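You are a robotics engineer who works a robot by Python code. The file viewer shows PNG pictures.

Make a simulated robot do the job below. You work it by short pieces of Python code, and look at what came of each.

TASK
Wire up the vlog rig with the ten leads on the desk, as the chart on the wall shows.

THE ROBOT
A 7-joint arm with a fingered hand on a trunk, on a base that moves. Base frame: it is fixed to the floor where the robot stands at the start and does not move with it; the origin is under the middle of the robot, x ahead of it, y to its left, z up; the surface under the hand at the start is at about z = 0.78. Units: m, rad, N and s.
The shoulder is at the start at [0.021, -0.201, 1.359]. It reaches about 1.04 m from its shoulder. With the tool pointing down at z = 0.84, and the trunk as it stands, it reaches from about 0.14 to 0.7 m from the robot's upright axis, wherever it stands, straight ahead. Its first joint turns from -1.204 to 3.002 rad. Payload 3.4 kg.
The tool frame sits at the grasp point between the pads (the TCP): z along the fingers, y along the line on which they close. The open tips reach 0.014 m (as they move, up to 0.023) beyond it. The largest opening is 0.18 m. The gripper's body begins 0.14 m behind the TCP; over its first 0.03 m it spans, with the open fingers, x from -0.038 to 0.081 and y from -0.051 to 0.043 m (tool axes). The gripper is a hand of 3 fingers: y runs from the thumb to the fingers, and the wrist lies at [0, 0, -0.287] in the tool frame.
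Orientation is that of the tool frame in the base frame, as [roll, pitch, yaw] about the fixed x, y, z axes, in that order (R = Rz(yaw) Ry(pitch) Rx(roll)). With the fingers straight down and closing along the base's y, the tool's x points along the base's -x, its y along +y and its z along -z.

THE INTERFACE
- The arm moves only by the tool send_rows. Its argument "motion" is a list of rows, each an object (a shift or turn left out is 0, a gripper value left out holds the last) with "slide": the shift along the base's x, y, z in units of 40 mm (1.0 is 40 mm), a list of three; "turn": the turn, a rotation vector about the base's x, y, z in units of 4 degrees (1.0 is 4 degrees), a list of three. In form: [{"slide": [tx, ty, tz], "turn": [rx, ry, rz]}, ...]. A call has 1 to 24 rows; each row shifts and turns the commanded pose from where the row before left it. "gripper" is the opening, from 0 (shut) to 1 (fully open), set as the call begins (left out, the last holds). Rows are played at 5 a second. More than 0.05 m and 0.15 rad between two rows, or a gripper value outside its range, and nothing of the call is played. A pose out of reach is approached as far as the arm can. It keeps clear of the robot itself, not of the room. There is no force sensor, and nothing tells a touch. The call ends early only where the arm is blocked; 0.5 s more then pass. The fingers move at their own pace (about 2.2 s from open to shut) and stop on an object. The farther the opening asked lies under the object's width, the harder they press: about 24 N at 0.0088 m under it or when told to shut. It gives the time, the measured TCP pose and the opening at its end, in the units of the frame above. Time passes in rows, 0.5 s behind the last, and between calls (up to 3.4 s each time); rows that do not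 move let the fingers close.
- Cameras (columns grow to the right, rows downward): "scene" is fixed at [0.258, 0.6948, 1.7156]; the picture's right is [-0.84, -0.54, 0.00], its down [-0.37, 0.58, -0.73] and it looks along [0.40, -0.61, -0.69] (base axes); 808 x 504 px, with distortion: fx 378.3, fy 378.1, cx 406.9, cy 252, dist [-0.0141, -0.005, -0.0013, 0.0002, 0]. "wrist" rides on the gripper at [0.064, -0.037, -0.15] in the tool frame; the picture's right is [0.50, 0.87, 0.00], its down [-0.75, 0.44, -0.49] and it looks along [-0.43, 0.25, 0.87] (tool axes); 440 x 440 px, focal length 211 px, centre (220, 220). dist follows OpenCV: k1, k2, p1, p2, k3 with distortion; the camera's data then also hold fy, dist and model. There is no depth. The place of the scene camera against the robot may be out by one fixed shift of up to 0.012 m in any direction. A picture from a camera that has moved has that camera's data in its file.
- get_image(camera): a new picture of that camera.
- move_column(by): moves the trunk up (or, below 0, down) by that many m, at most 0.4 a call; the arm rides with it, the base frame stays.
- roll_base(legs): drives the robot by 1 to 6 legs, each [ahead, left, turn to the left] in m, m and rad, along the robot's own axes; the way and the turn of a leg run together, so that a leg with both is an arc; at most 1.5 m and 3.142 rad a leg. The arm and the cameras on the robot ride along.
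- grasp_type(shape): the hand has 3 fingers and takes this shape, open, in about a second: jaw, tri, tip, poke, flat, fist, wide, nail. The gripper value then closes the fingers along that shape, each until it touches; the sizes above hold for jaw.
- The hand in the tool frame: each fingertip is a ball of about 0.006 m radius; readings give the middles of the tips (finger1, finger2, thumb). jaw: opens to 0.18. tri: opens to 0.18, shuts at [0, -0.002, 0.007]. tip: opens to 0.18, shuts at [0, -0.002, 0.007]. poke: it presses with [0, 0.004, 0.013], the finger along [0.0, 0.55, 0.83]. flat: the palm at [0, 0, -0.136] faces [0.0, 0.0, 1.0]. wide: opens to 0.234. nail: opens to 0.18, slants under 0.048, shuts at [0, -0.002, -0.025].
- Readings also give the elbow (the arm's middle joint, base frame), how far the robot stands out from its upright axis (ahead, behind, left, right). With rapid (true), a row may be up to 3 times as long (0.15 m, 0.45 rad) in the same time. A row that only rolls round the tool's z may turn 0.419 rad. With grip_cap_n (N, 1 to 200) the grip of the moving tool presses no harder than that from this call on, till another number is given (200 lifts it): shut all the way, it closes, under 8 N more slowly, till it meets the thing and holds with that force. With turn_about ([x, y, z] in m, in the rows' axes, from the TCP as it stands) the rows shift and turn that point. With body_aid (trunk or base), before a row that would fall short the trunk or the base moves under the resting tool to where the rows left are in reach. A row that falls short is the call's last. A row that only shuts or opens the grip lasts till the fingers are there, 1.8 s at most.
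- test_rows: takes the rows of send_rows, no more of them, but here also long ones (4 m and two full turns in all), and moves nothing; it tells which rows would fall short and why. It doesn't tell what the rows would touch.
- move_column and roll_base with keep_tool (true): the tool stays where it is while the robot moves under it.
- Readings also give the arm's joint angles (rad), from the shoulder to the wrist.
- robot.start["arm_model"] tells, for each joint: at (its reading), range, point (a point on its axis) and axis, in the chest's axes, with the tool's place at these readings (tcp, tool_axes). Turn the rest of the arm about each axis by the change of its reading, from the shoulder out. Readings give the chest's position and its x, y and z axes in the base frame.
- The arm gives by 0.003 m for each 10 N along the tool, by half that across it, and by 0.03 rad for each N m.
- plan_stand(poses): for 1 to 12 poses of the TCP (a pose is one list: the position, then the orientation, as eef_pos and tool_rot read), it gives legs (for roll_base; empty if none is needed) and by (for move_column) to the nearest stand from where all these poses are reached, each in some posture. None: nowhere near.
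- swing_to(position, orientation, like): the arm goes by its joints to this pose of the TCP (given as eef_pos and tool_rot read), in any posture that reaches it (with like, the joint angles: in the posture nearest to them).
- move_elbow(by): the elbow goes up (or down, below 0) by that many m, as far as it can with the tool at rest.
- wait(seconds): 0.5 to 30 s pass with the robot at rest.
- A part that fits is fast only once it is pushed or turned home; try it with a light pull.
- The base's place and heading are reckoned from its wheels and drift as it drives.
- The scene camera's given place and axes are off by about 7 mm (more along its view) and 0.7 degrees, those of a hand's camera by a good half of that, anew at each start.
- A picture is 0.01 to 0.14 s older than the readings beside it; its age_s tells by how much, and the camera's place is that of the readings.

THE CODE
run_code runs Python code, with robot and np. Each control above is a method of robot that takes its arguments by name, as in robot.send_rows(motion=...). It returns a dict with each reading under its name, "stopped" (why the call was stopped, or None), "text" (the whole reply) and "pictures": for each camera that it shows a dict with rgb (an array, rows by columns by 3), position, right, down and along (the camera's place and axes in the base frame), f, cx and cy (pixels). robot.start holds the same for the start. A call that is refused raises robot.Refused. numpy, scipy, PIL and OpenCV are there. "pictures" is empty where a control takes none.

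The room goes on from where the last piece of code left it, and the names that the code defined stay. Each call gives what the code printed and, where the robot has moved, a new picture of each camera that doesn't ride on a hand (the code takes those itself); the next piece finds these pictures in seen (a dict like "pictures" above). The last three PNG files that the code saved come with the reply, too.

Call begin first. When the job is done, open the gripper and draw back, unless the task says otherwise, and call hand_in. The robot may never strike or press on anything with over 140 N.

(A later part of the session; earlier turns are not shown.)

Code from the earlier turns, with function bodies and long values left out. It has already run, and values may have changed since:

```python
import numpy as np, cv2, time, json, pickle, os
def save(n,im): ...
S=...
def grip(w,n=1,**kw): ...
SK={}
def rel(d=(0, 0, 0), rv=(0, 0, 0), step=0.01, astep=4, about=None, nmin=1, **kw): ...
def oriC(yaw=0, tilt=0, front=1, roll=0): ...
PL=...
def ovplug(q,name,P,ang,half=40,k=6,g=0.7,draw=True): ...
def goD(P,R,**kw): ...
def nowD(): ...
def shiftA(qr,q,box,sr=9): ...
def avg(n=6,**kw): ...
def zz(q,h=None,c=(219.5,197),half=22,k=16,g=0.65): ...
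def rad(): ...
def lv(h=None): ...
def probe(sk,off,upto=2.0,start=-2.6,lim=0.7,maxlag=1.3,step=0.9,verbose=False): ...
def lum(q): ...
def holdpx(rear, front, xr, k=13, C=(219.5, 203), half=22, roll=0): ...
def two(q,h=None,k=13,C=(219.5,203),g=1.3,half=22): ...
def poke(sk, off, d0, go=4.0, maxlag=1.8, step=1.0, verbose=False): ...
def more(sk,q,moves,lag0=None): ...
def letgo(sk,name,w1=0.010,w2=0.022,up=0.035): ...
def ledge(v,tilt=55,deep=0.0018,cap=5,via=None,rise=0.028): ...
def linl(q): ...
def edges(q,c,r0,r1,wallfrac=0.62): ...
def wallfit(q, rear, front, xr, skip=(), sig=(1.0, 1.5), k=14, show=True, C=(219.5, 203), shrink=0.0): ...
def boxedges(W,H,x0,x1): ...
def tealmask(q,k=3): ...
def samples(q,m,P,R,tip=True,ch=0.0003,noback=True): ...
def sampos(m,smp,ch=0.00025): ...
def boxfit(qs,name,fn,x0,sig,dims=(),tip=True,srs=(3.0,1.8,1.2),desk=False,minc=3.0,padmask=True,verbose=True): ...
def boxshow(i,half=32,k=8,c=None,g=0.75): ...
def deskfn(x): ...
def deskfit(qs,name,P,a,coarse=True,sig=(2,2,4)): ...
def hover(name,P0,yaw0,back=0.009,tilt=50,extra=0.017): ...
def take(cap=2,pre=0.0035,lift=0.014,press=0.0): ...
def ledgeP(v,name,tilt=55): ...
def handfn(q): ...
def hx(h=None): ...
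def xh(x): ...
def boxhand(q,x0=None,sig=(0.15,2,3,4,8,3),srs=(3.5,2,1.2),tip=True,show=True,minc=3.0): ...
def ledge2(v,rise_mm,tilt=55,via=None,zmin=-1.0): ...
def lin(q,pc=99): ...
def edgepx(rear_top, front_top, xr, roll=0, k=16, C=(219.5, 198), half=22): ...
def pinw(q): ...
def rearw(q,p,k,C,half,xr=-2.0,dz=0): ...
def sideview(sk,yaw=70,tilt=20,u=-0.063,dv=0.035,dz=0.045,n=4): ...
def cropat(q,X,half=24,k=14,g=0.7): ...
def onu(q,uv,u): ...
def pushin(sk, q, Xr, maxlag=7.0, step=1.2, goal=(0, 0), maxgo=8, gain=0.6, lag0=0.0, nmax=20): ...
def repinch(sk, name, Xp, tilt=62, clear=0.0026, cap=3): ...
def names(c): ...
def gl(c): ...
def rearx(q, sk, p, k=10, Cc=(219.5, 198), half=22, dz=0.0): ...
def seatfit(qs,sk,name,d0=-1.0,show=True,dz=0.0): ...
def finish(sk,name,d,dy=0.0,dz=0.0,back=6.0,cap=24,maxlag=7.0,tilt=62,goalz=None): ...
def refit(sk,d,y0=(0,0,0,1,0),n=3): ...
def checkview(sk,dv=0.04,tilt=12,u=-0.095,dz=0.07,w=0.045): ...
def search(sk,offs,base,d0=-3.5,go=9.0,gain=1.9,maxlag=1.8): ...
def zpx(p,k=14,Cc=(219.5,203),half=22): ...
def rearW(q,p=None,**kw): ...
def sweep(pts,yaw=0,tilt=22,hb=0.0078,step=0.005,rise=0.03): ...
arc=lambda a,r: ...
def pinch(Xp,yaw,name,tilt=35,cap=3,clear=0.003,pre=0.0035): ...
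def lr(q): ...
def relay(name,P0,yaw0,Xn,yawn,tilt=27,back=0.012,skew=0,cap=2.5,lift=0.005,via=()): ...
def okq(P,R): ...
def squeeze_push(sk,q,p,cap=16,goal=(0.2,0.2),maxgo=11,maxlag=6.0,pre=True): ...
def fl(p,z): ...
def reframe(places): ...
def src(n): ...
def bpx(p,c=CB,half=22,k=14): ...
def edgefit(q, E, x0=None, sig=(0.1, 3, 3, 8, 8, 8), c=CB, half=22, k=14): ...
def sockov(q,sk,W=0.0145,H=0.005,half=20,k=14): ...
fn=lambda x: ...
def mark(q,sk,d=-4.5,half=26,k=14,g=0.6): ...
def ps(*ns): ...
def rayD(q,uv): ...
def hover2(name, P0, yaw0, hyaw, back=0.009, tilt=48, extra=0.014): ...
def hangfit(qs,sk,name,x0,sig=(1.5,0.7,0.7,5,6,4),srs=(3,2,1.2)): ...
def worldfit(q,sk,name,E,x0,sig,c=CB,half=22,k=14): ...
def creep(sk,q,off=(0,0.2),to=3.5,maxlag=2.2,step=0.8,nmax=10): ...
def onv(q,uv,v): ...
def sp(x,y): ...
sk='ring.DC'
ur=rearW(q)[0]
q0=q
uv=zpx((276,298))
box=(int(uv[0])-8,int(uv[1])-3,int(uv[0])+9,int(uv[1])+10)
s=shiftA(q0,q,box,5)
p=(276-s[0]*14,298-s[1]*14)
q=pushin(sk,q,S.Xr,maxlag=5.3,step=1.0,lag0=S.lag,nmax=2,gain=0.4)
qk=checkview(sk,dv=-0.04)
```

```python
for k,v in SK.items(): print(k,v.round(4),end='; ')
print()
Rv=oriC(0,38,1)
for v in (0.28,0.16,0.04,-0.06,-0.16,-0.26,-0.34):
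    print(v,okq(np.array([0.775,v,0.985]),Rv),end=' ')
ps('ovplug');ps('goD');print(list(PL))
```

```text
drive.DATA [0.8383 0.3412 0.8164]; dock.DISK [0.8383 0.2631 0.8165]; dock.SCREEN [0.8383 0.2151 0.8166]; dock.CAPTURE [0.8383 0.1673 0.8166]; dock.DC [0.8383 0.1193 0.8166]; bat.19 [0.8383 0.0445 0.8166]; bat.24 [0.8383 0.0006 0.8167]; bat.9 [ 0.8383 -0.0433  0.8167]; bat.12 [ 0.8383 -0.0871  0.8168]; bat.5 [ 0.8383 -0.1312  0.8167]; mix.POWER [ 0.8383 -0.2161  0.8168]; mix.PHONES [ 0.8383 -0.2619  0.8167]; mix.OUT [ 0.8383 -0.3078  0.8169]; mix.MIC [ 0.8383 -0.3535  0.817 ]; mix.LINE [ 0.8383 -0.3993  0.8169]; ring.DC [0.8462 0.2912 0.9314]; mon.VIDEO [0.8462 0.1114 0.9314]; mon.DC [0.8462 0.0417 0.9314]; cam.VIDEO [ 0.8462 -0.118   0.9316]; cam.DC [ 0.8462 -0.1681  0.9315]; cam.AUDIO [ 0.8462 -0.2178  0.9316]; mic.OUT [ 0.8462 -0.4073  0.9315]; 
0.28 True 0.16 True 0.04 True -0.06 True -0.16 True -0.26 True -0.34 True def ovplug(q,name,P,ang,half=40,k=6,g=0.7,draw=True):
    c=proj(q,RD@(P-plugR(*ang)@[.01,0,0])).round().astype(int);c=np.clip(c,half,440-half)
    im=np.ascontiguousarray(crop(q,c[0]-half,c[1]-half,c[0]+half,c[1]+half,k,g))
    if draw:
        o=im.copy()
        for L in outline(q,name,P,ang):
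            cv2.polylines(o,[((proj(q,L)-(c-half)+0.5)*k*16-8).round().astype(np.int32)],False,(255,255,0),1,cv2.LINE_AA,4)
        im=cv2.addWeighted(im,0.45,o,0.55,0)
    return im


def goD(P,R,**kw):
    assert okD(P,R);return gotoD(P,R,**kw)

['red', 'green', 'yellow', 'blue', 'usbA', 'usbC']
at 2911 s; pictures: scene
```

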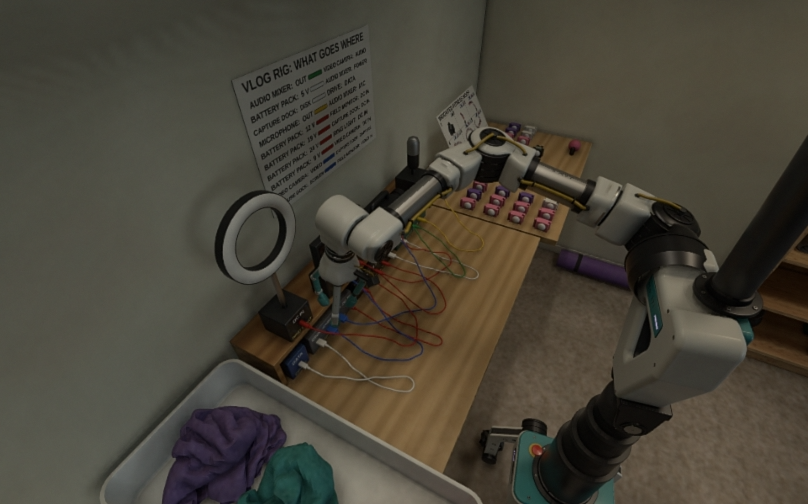

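```python
FV={}
for v in (0.26,0.15,0.02,-0.09,-0.2,-0.33):
    r=goD(np.array([0.770,v,0.988]),Rv,step=0.02);FV[v]=avg(6);print(v,nowD()[0].round(3),S.r['stopped'])
typ={'drive.DATA':'usbC','dock.DISK':'usbA','dock.SCREEN':'blue','dock.CAPTURE':'blue','dock.DC':'red','bat.19':'red','bat.24':'red','bat.9':'red','bat.12':'red','bat.5':'usbA','mix.POWER':'usbC','mix.OUT':'green','mix.MIC':'yellow','ring.DC':'red','mon.VIDEO':'blue','mon.DC':'red','cam.VIDEO':'blue','cam.DC':'red','cam.AUDIO':'green','mic.OUT':'yellow'}
def tile(sk,v,half=16,k=10):
    im=np.ascontiguousarray(ovplug(FV[v],typ[sk],SK[sk].copy(),np.zeros(3),half,k,g=0.6)[::-1,::-1]);cv2.putText(im,sk,(4,16),0,0.55,(0,255,255),1);return im
low=[k for k in typ if SK[k][2]<0.9]
T=[tile(k,min(FV,key=lambda v:abs(v-SK[k][1]))) for k in low];T+=[np.zeros_like(T[0])]*(15-len(T))
save('a.png',np.vstack([np.hstack(T[i*5:i*5+5]) for i in range(3)]))
save('b.png',np.vstack([np.hstack([cv2.resize(np.ascontiguousarray(FV[v]['rgb'].astype(np.uint8)[::-1,::-1]),(560,560)) for v in vs]) for vs in ((0.26,0.15,0.02),(-0.09,-0.2,-0.33))]))
```

```text
0.26 [0.77  0.261 0.991] None
0.15 [0.769 0.149 0.988] None
0.02 [0.772 0.02  0.986] None
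-0.09 [ 0.768 -0.087  0.989] None
-0.2 [ 0.77  -0.202  0.989] None
-0.33 [ 0.771 -0.33   0.988] None
at 2922 s; pictures: scene, a.png, b.png
```

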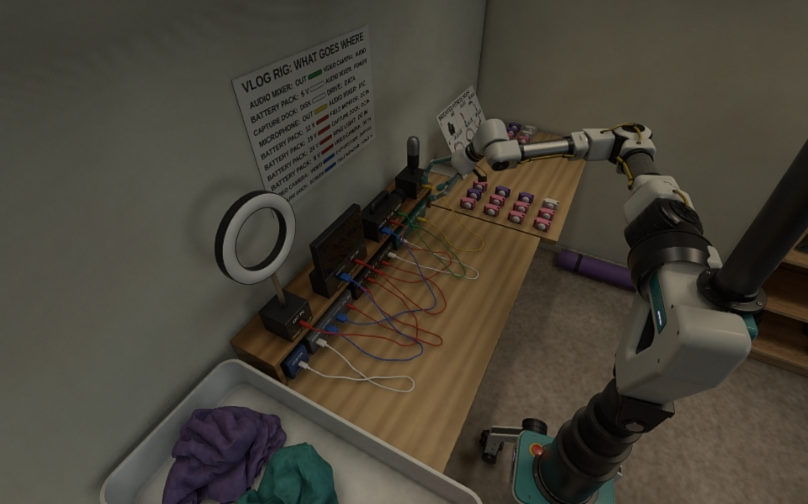

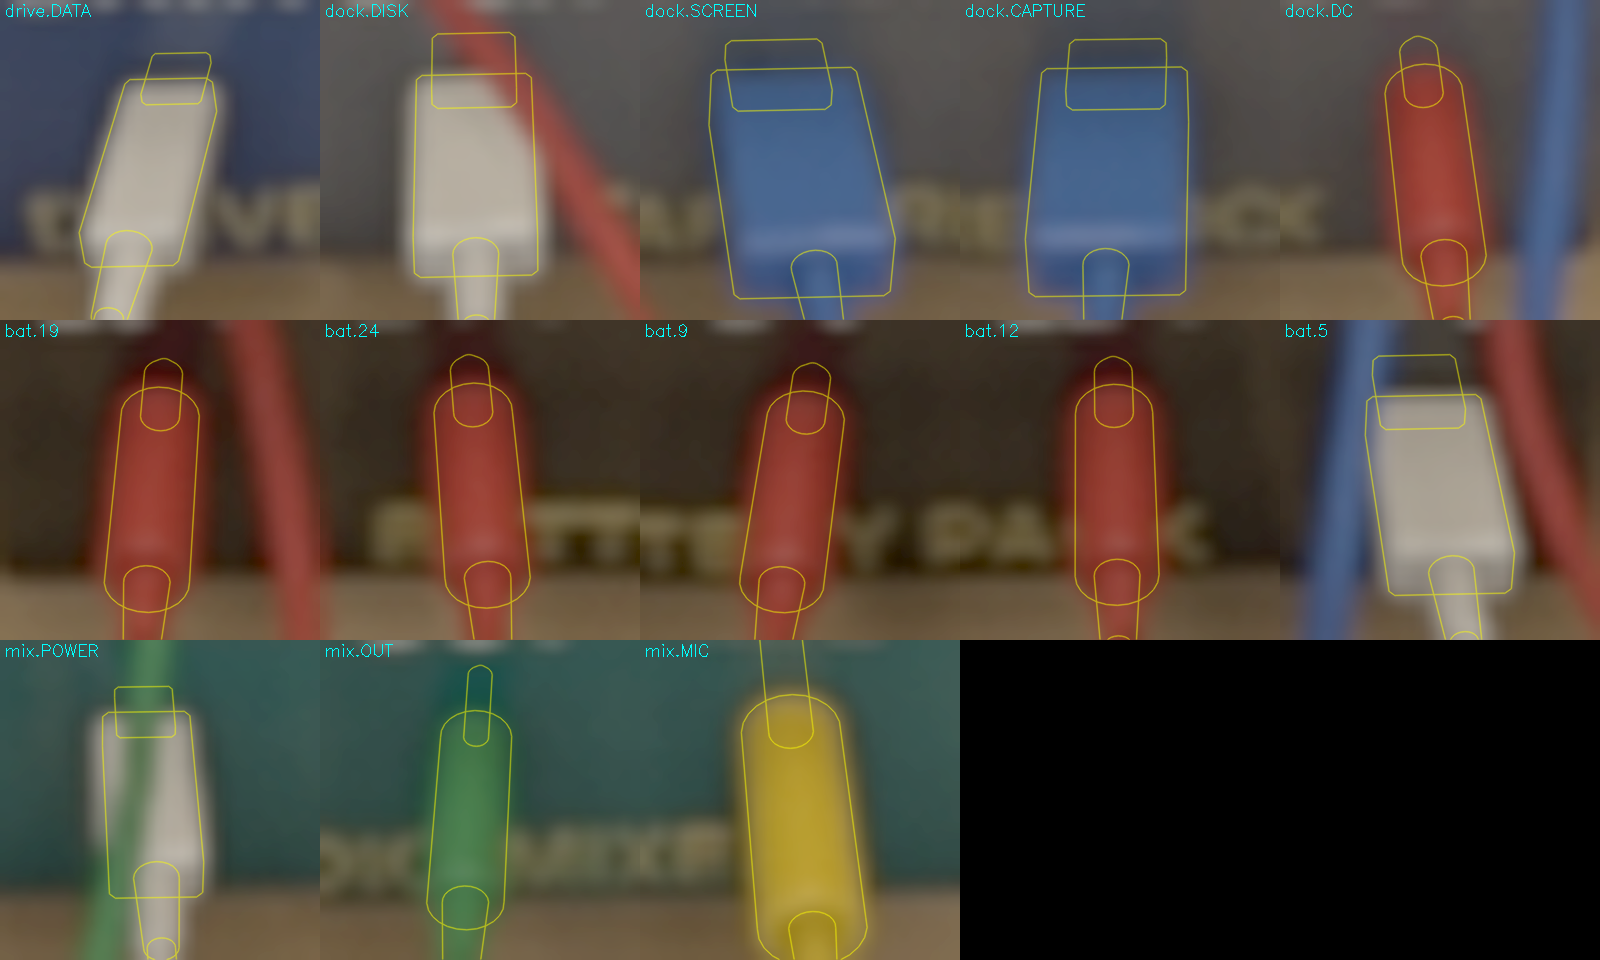

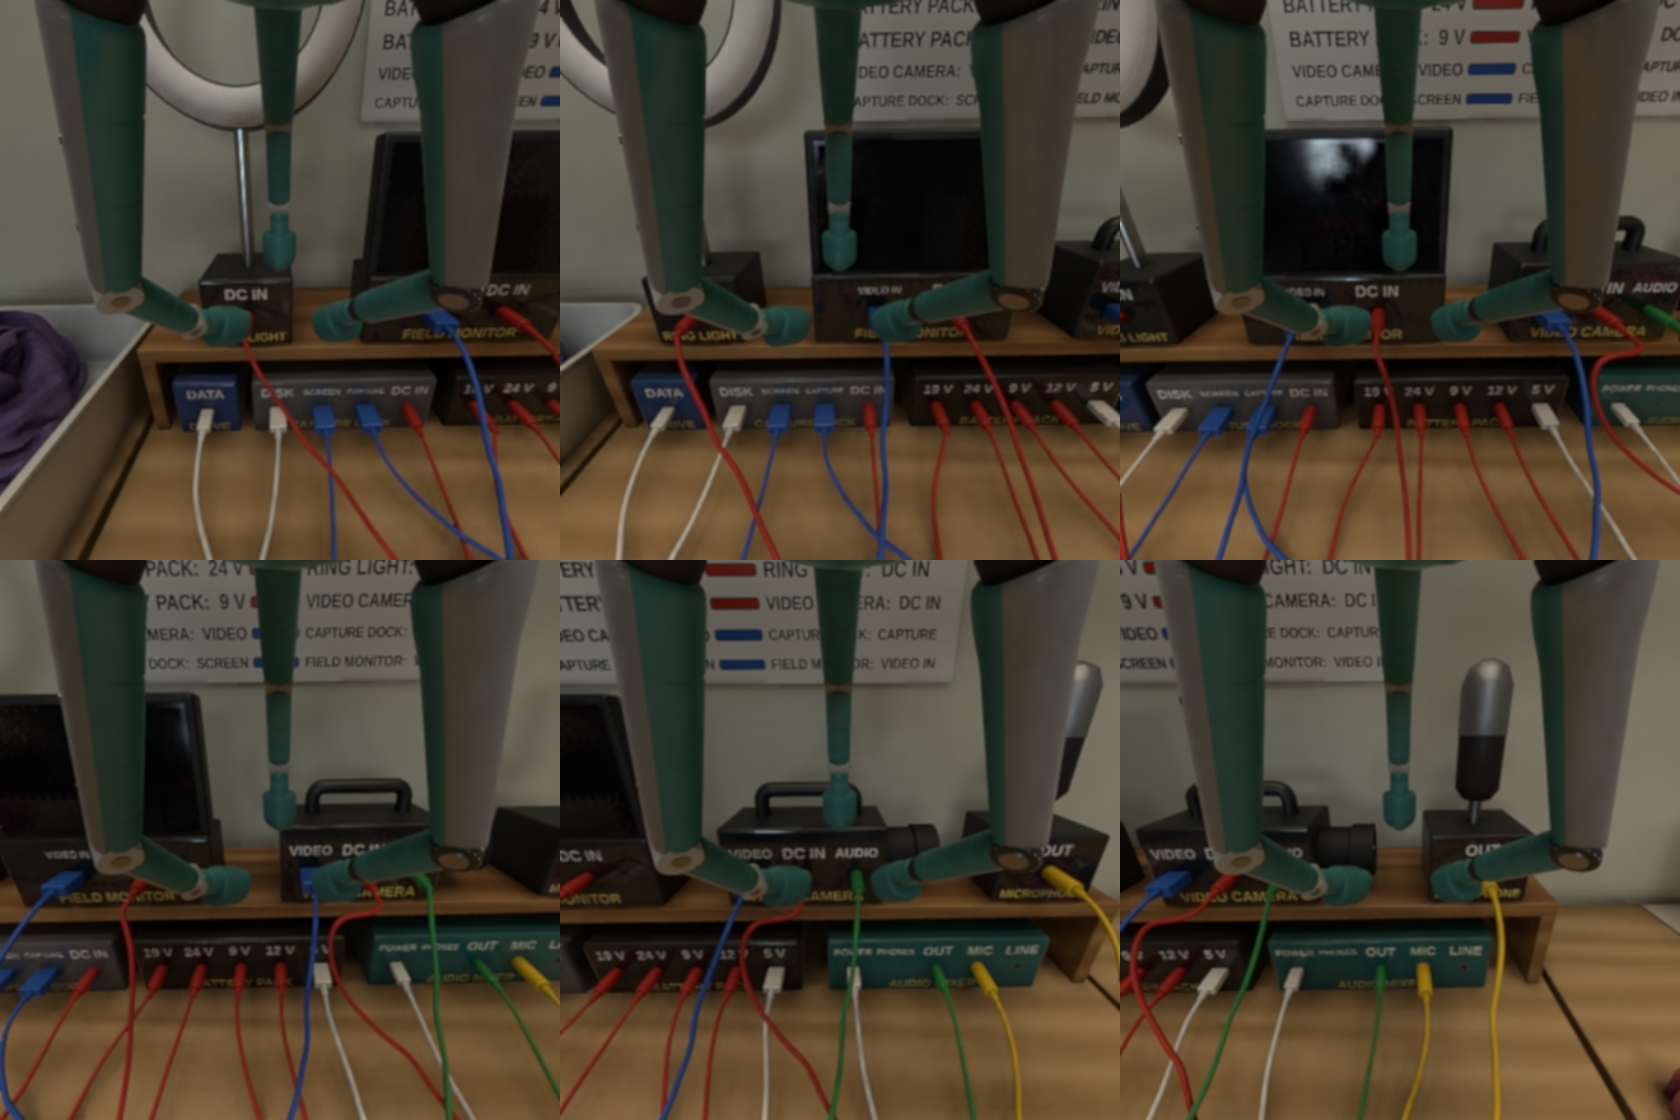

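```python
Ru=oriC(0,12,1);FU={}
for v in (-0.37,-0.245,-0.143,0.076):
    P=np.array([0.751,v,1.0015]);ok=okq(P,Ru);print(v,ok)
    if ok: goD(P,Ru,step=0.02);FU[v]=avg(5)
def tile2(sk,q,half=22,k=8):
    im=np.ascontiguousarray(ovplug(q,typ[sk],SK[sk].copy(),np.zeros(3),half,k,g=0.6)[::-1,::-1]);cv2.putText(im,sk,(4,16),0,0.55,(0,255,255),1);return im
pairs=[('mic.OUT',-0.37),('cam.AUDIO',-0.245),('cam.AUDIO',-0.143),('cam.DC',-0.143),('cam.VIDEO',-0.143),('mon.DC',0.076),('mon.VIDEO',0.076)]
T=[tile2(k,FU[v]) for k,v in pairs if v in FU];T+=[np.zeros_like(T[0])]*(8-len(T))
save('a.png',np.vstack([np.hstack(T[i*4:i*4+4]) for i in range(2)]))
```

```text
-0.37 True
-0.245 True
-0.143 True
0.076 True
at 2930 s; pictures: scene, a.png
```

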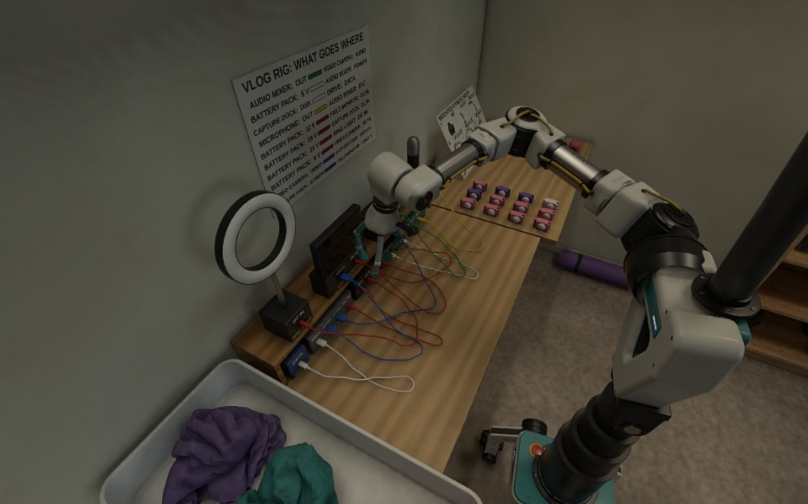

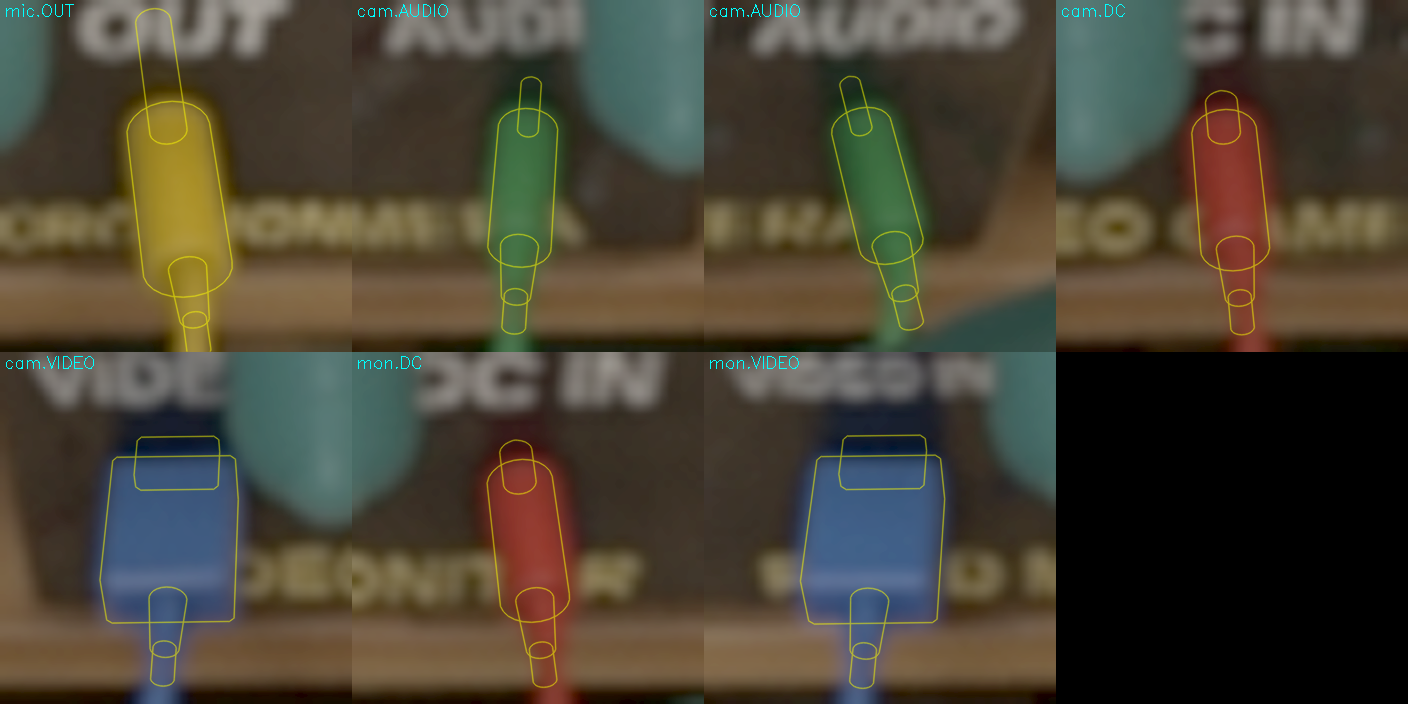

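```python
OV=[]
R_=oriC(0,0,1)
goD(np.array([0.70,0.076,1.0]),Ru,step=0.02)
grip(0.17,n=6,grip_cap_n=5)
for u,v in ((0.64,0.10),(0.66,0.0),(0.68,-0.10)):
    P=np.array([u,v,0.99]);ok=okq(P,R_);print(u,v,ok)
    if ok: goD(P,R_,step=0.02);OV.append(avg(5))
for i,q in enumerate(OV[:3]):
    save('abc'[i]+'.png',cv2.resize(np.clip((q['rgb'][::-1,::-1]/255.)**0.75*255,0,255).astype(np.uint8),(1100,1100),interpolation=cv2.INTER_CUBIC))
```

```text
0.64 0.1 True
0.66 0.0 True
0.68 -0.1 True
at 2940 s; pictures: scene, a.png, b.png, c.png
```

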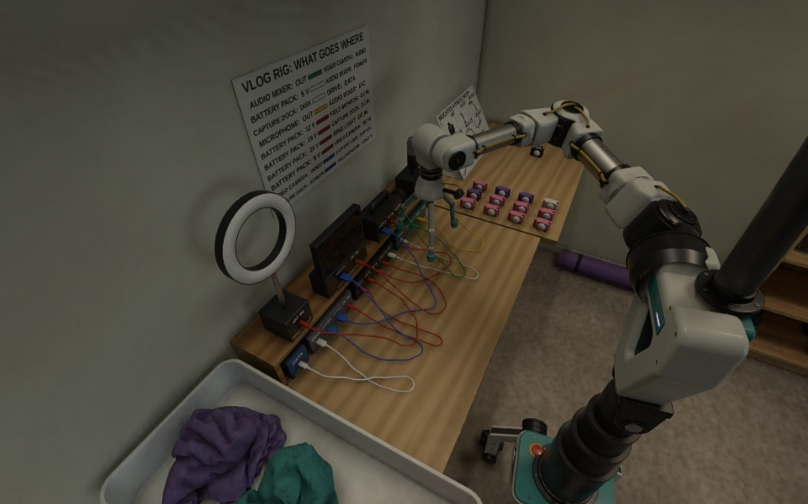

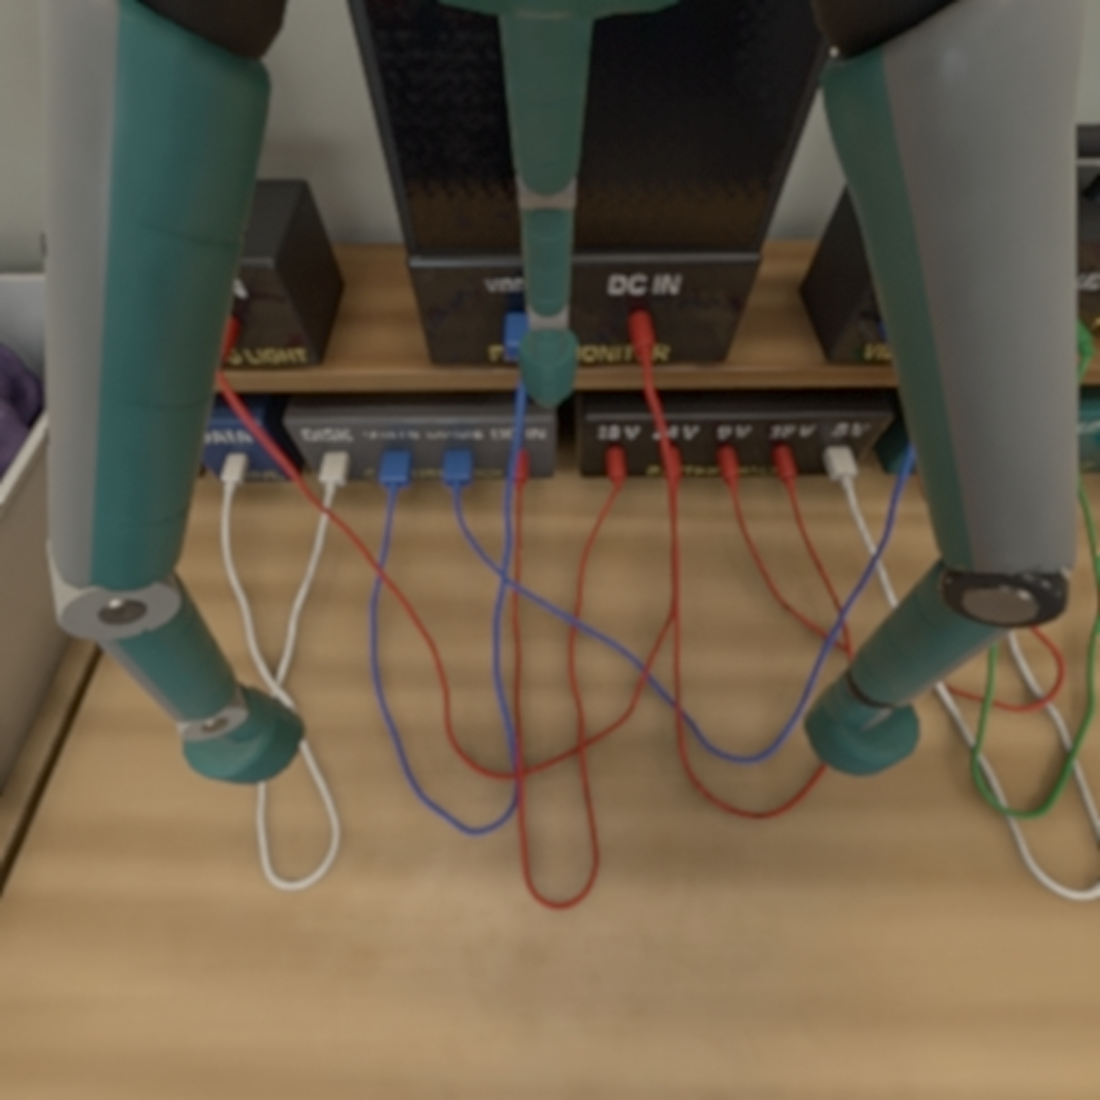

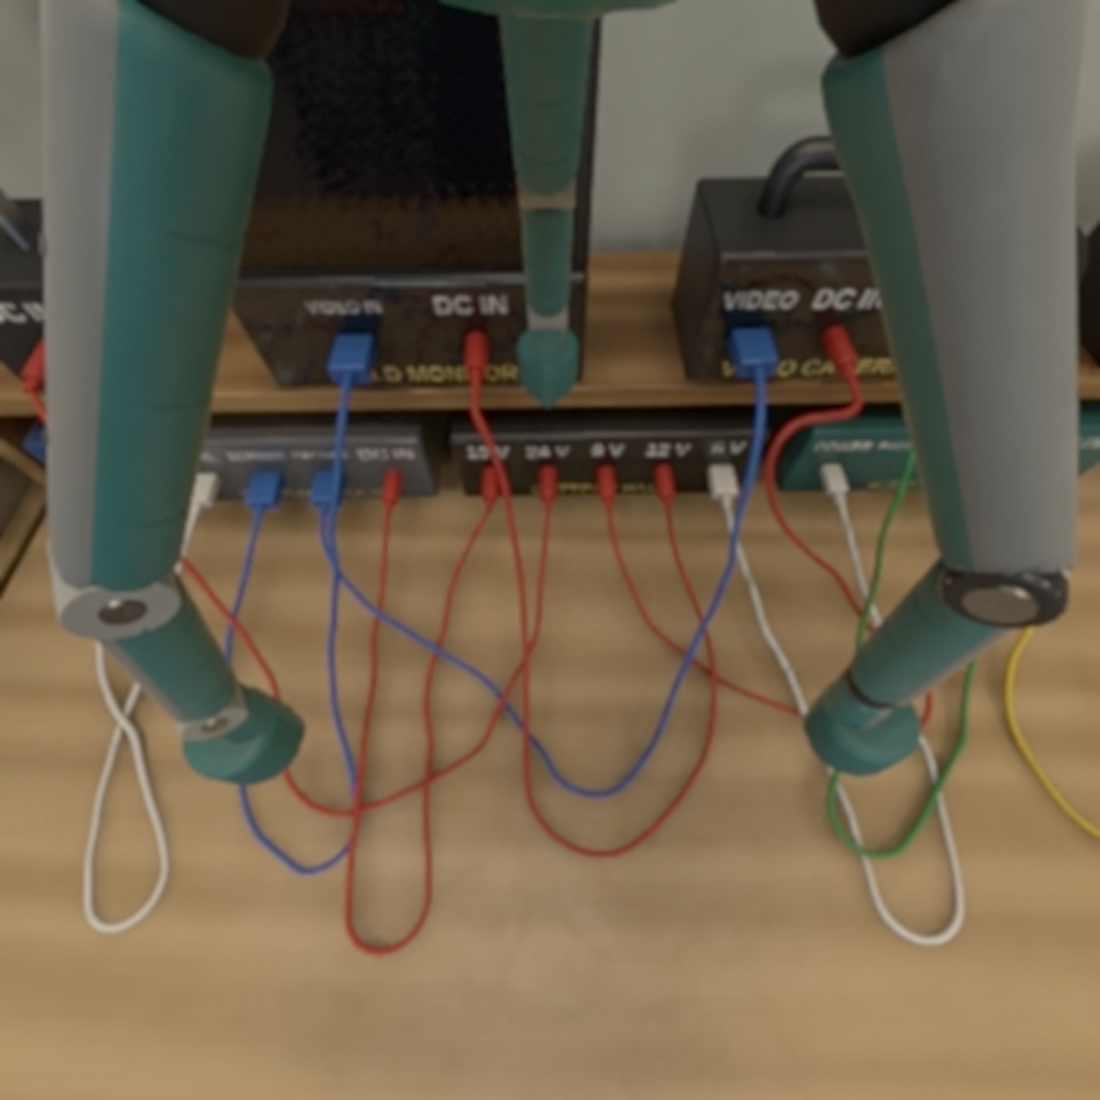

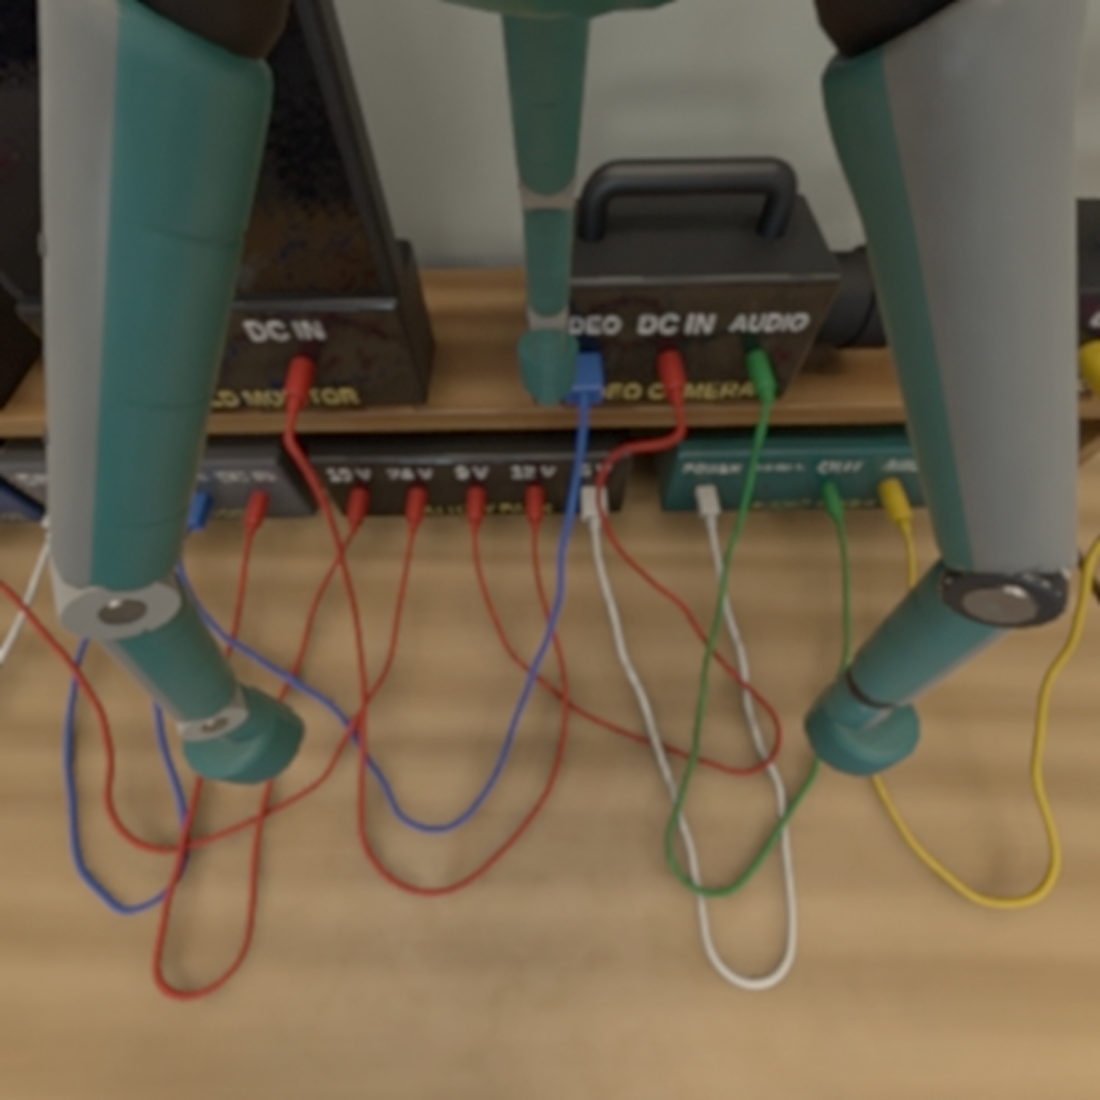

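```python
goD(np.array([0.66,0.05,1.02]),R_,step=0.02)
for P,Rr in ((np.array([0.70,0.05,1.15]),oriC(0,55,1)),(np.array([0.70,0.08,1.12]),oriC(0,55,1)),(np.array([0.68,0.1,1.08]),oriC(0,55,1))):
    if okq(P,Rr): break
print(P,okq(P,Rr));goD(P,Rr,step=0.02);qc=avg(5)
save('a.png',cv2.resize(np.clip((qc['rgb'][::-1,::-1]/255.)**0.75*255,0,255).astype(np.uint8),(1100,1100),interpolation=cv2.INTER_CUBIC))
s0=robot.start['pictures']['scene']['rgb'];s1=robot.get_image(camera='scene')['pictures']['scene']['rgb']
save('b.png',np.vstack([s0,s1]))
save('c.png',cv2.resize(np.clip((s1[20:210,225:385]/255.)**0.7*255,0,255).astype(np.uint8),None,fx=6,fy=6,interpolation=cv2.INTER_CUBIC))
```

```text
[0.7  0.05 1.15] True
at 2945 s; pictures: scene, a.png, b.png, c.png
```

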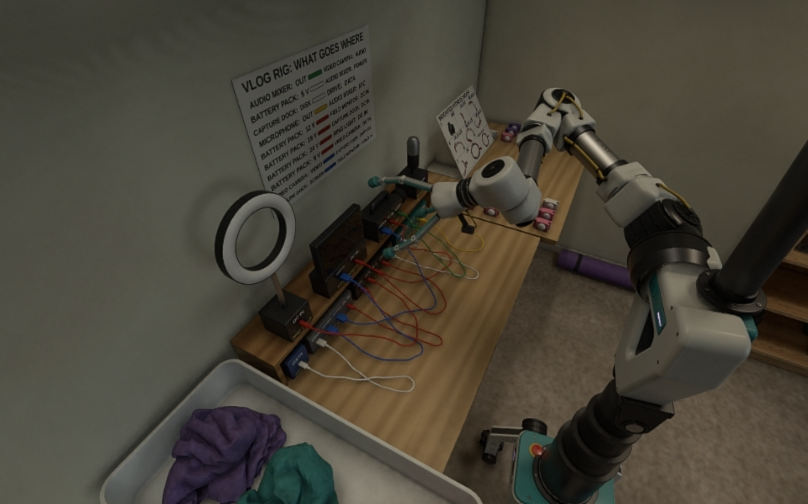

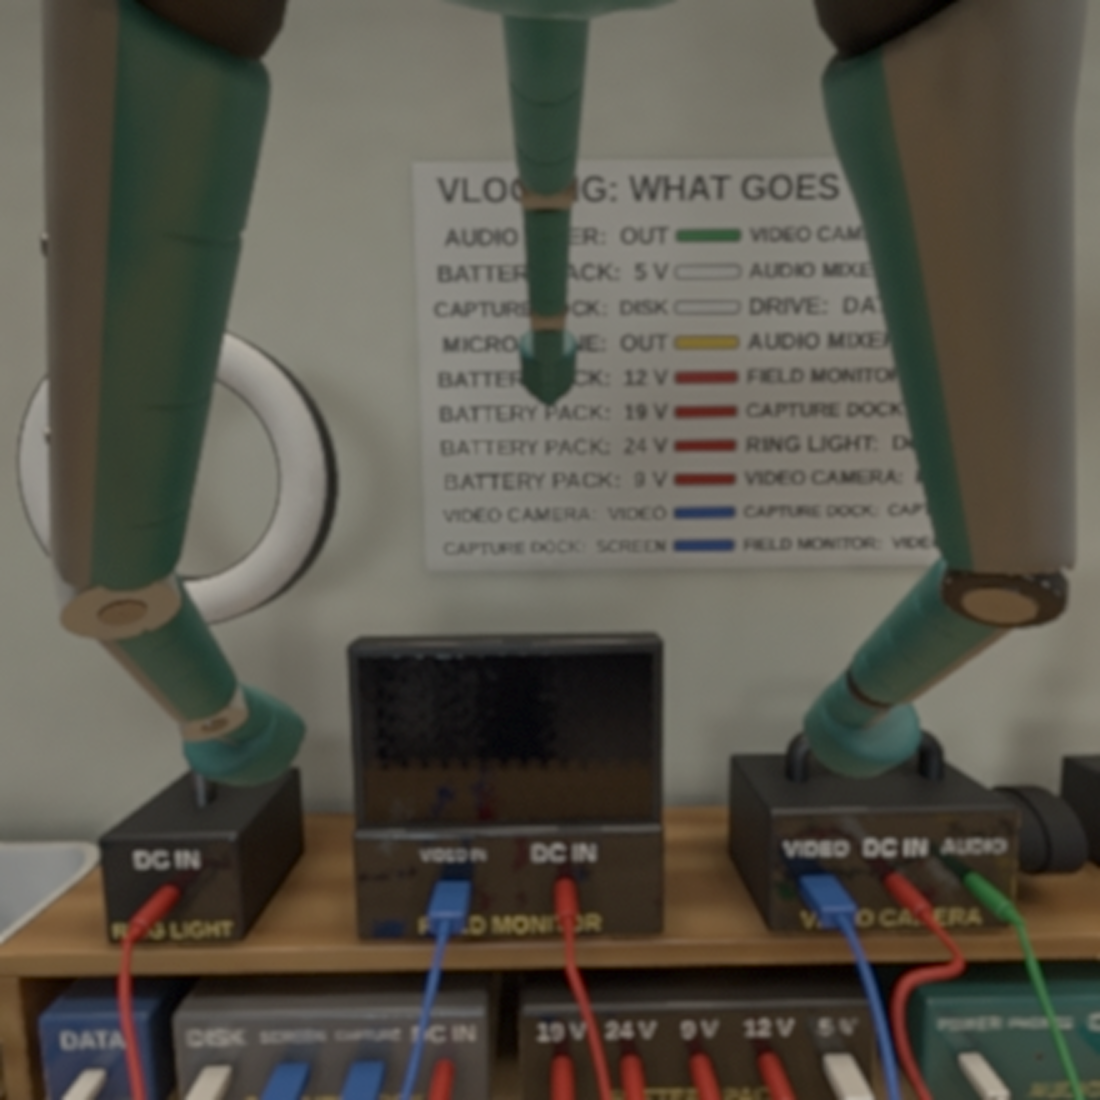

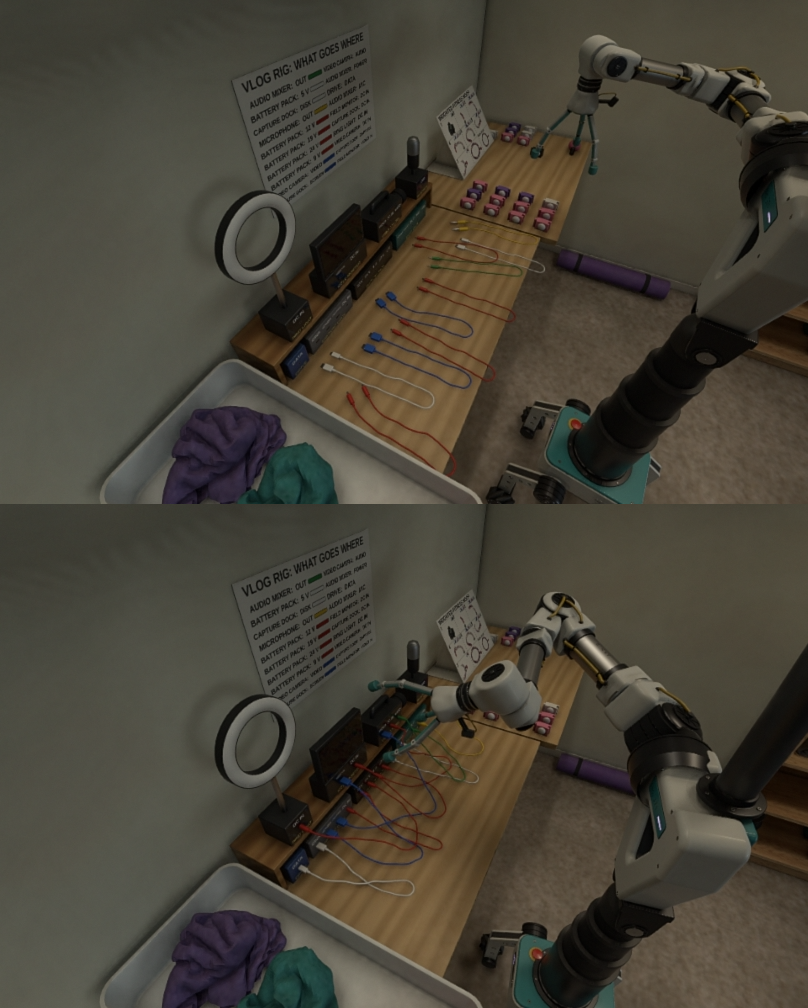

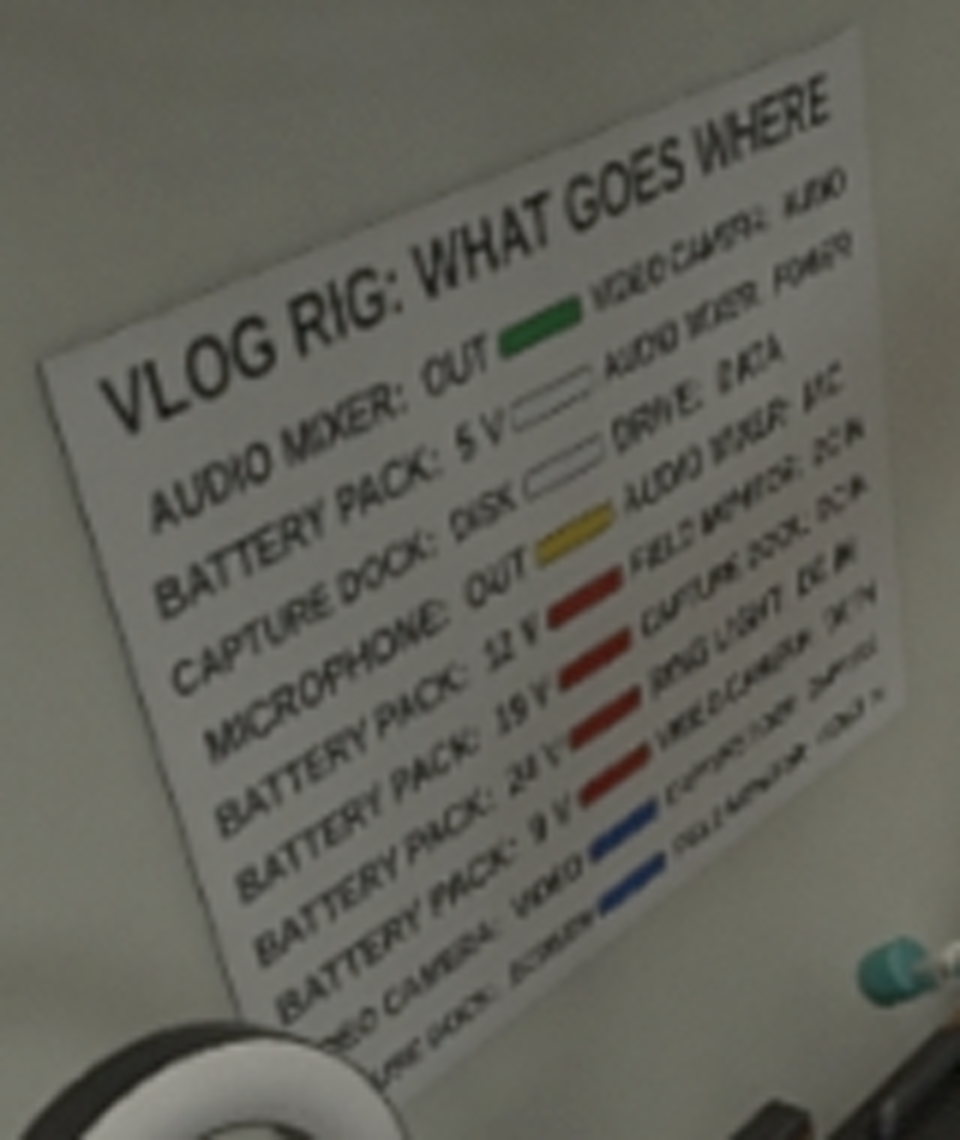

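```python
for P,Rr in ((np.array([0.58,0.15,1.10]),oriC(0,15,1)),(np.array([0.60,0.18,1.08]),oriC(0,15,1)),(np.array([0.63,0.2,1.08]),oriC(0,15,1))):
    if okq(P,Rr): break
print(P,okq(P,Rr));goD(P,Rr,step=0.02)
grip(0.18,n=2)
robot.wait(seconds=5)
qf=avg(3);print(nowD()[0],S.r['width'])
s1=robot.get_image(camera='scene')['pictures']['scene']['rgb']
save('a.png',cv2.resize(np.clip((qf['rgb'][::-1,::-1]/255.)**0.75*255,0,255).astype(np.uint8),(1000,1000),interpolation=cv2.INTER_CUBIC))
save('b.png',cv2.resize(np.hstack([s0[75:245,420:610],s1[75:245,420:610]]),None,fx=4,fy=4,interpolation=cv2.INTER_CUBIC))
```

```text
[0.58 0.15 1.1 ] True
[0.5821 0.15   1.0984] 0.1802
at 2953 s; pictures: scene, a.png, b.png
```

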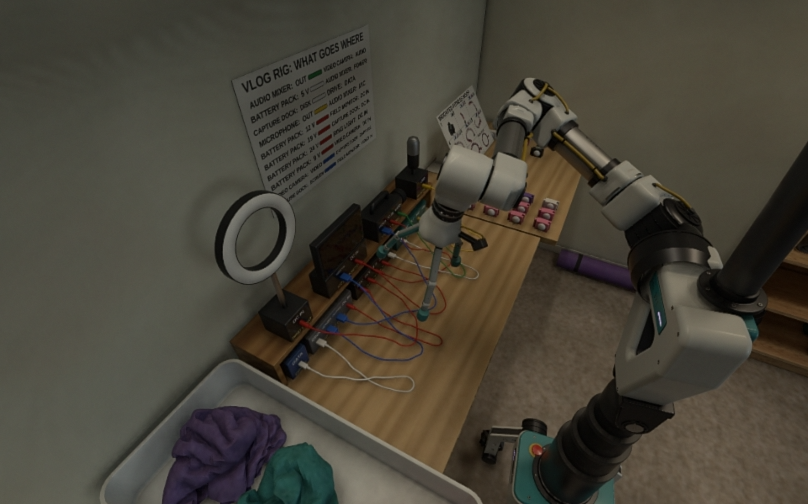

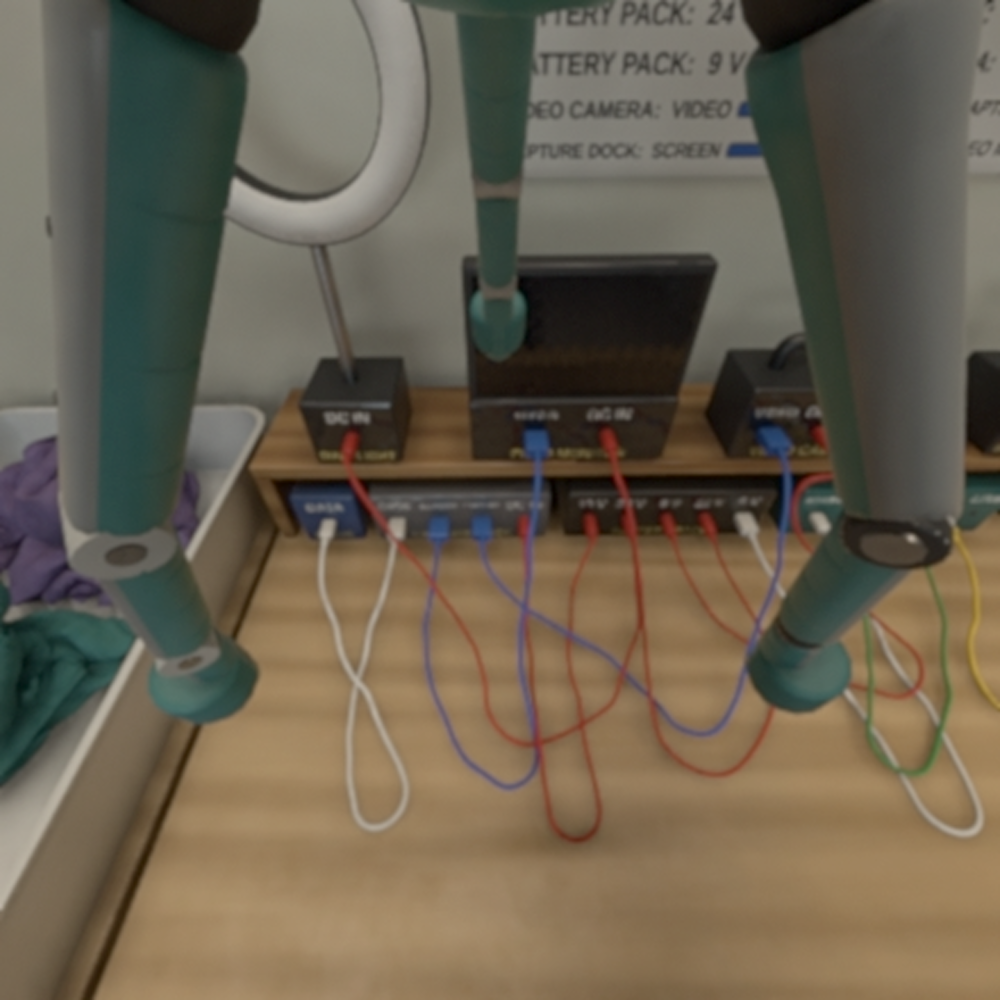

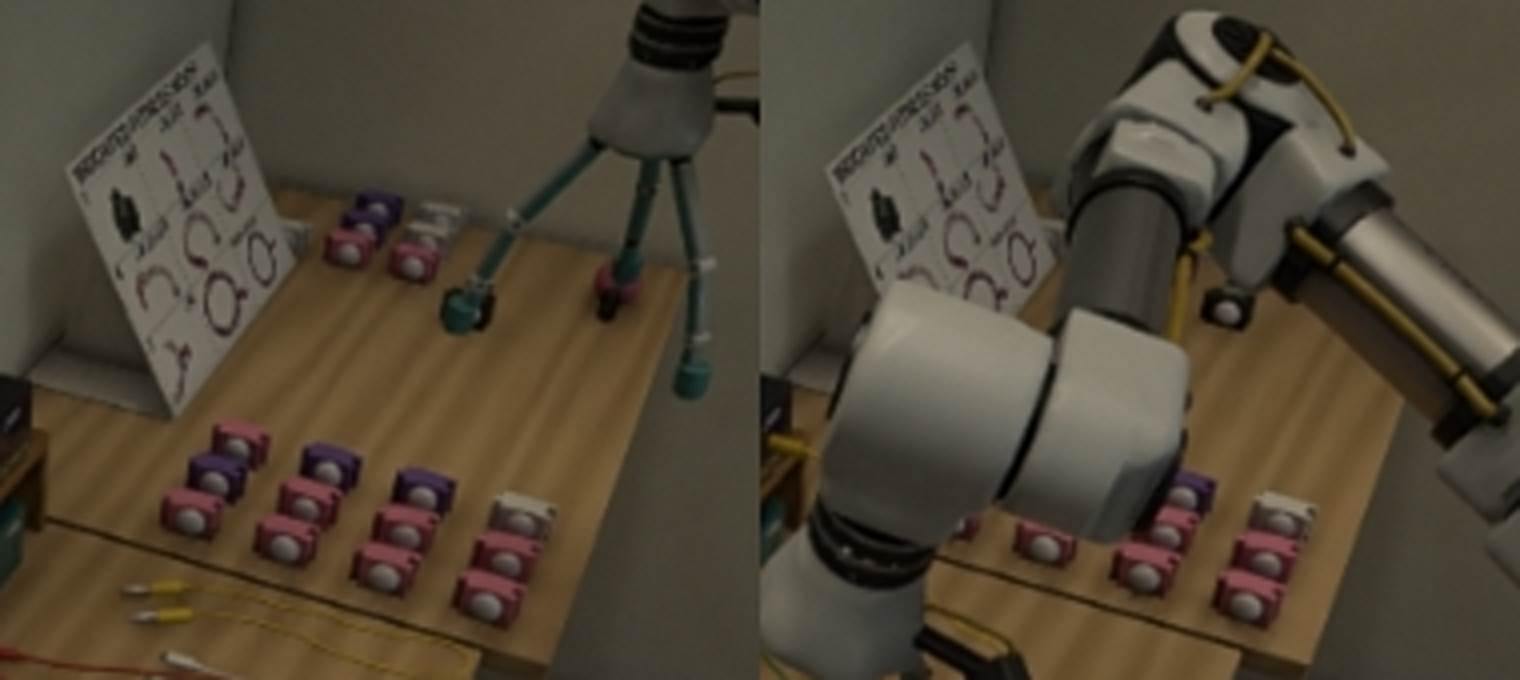

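Request:
hand_in()

```text
Handed in.
```

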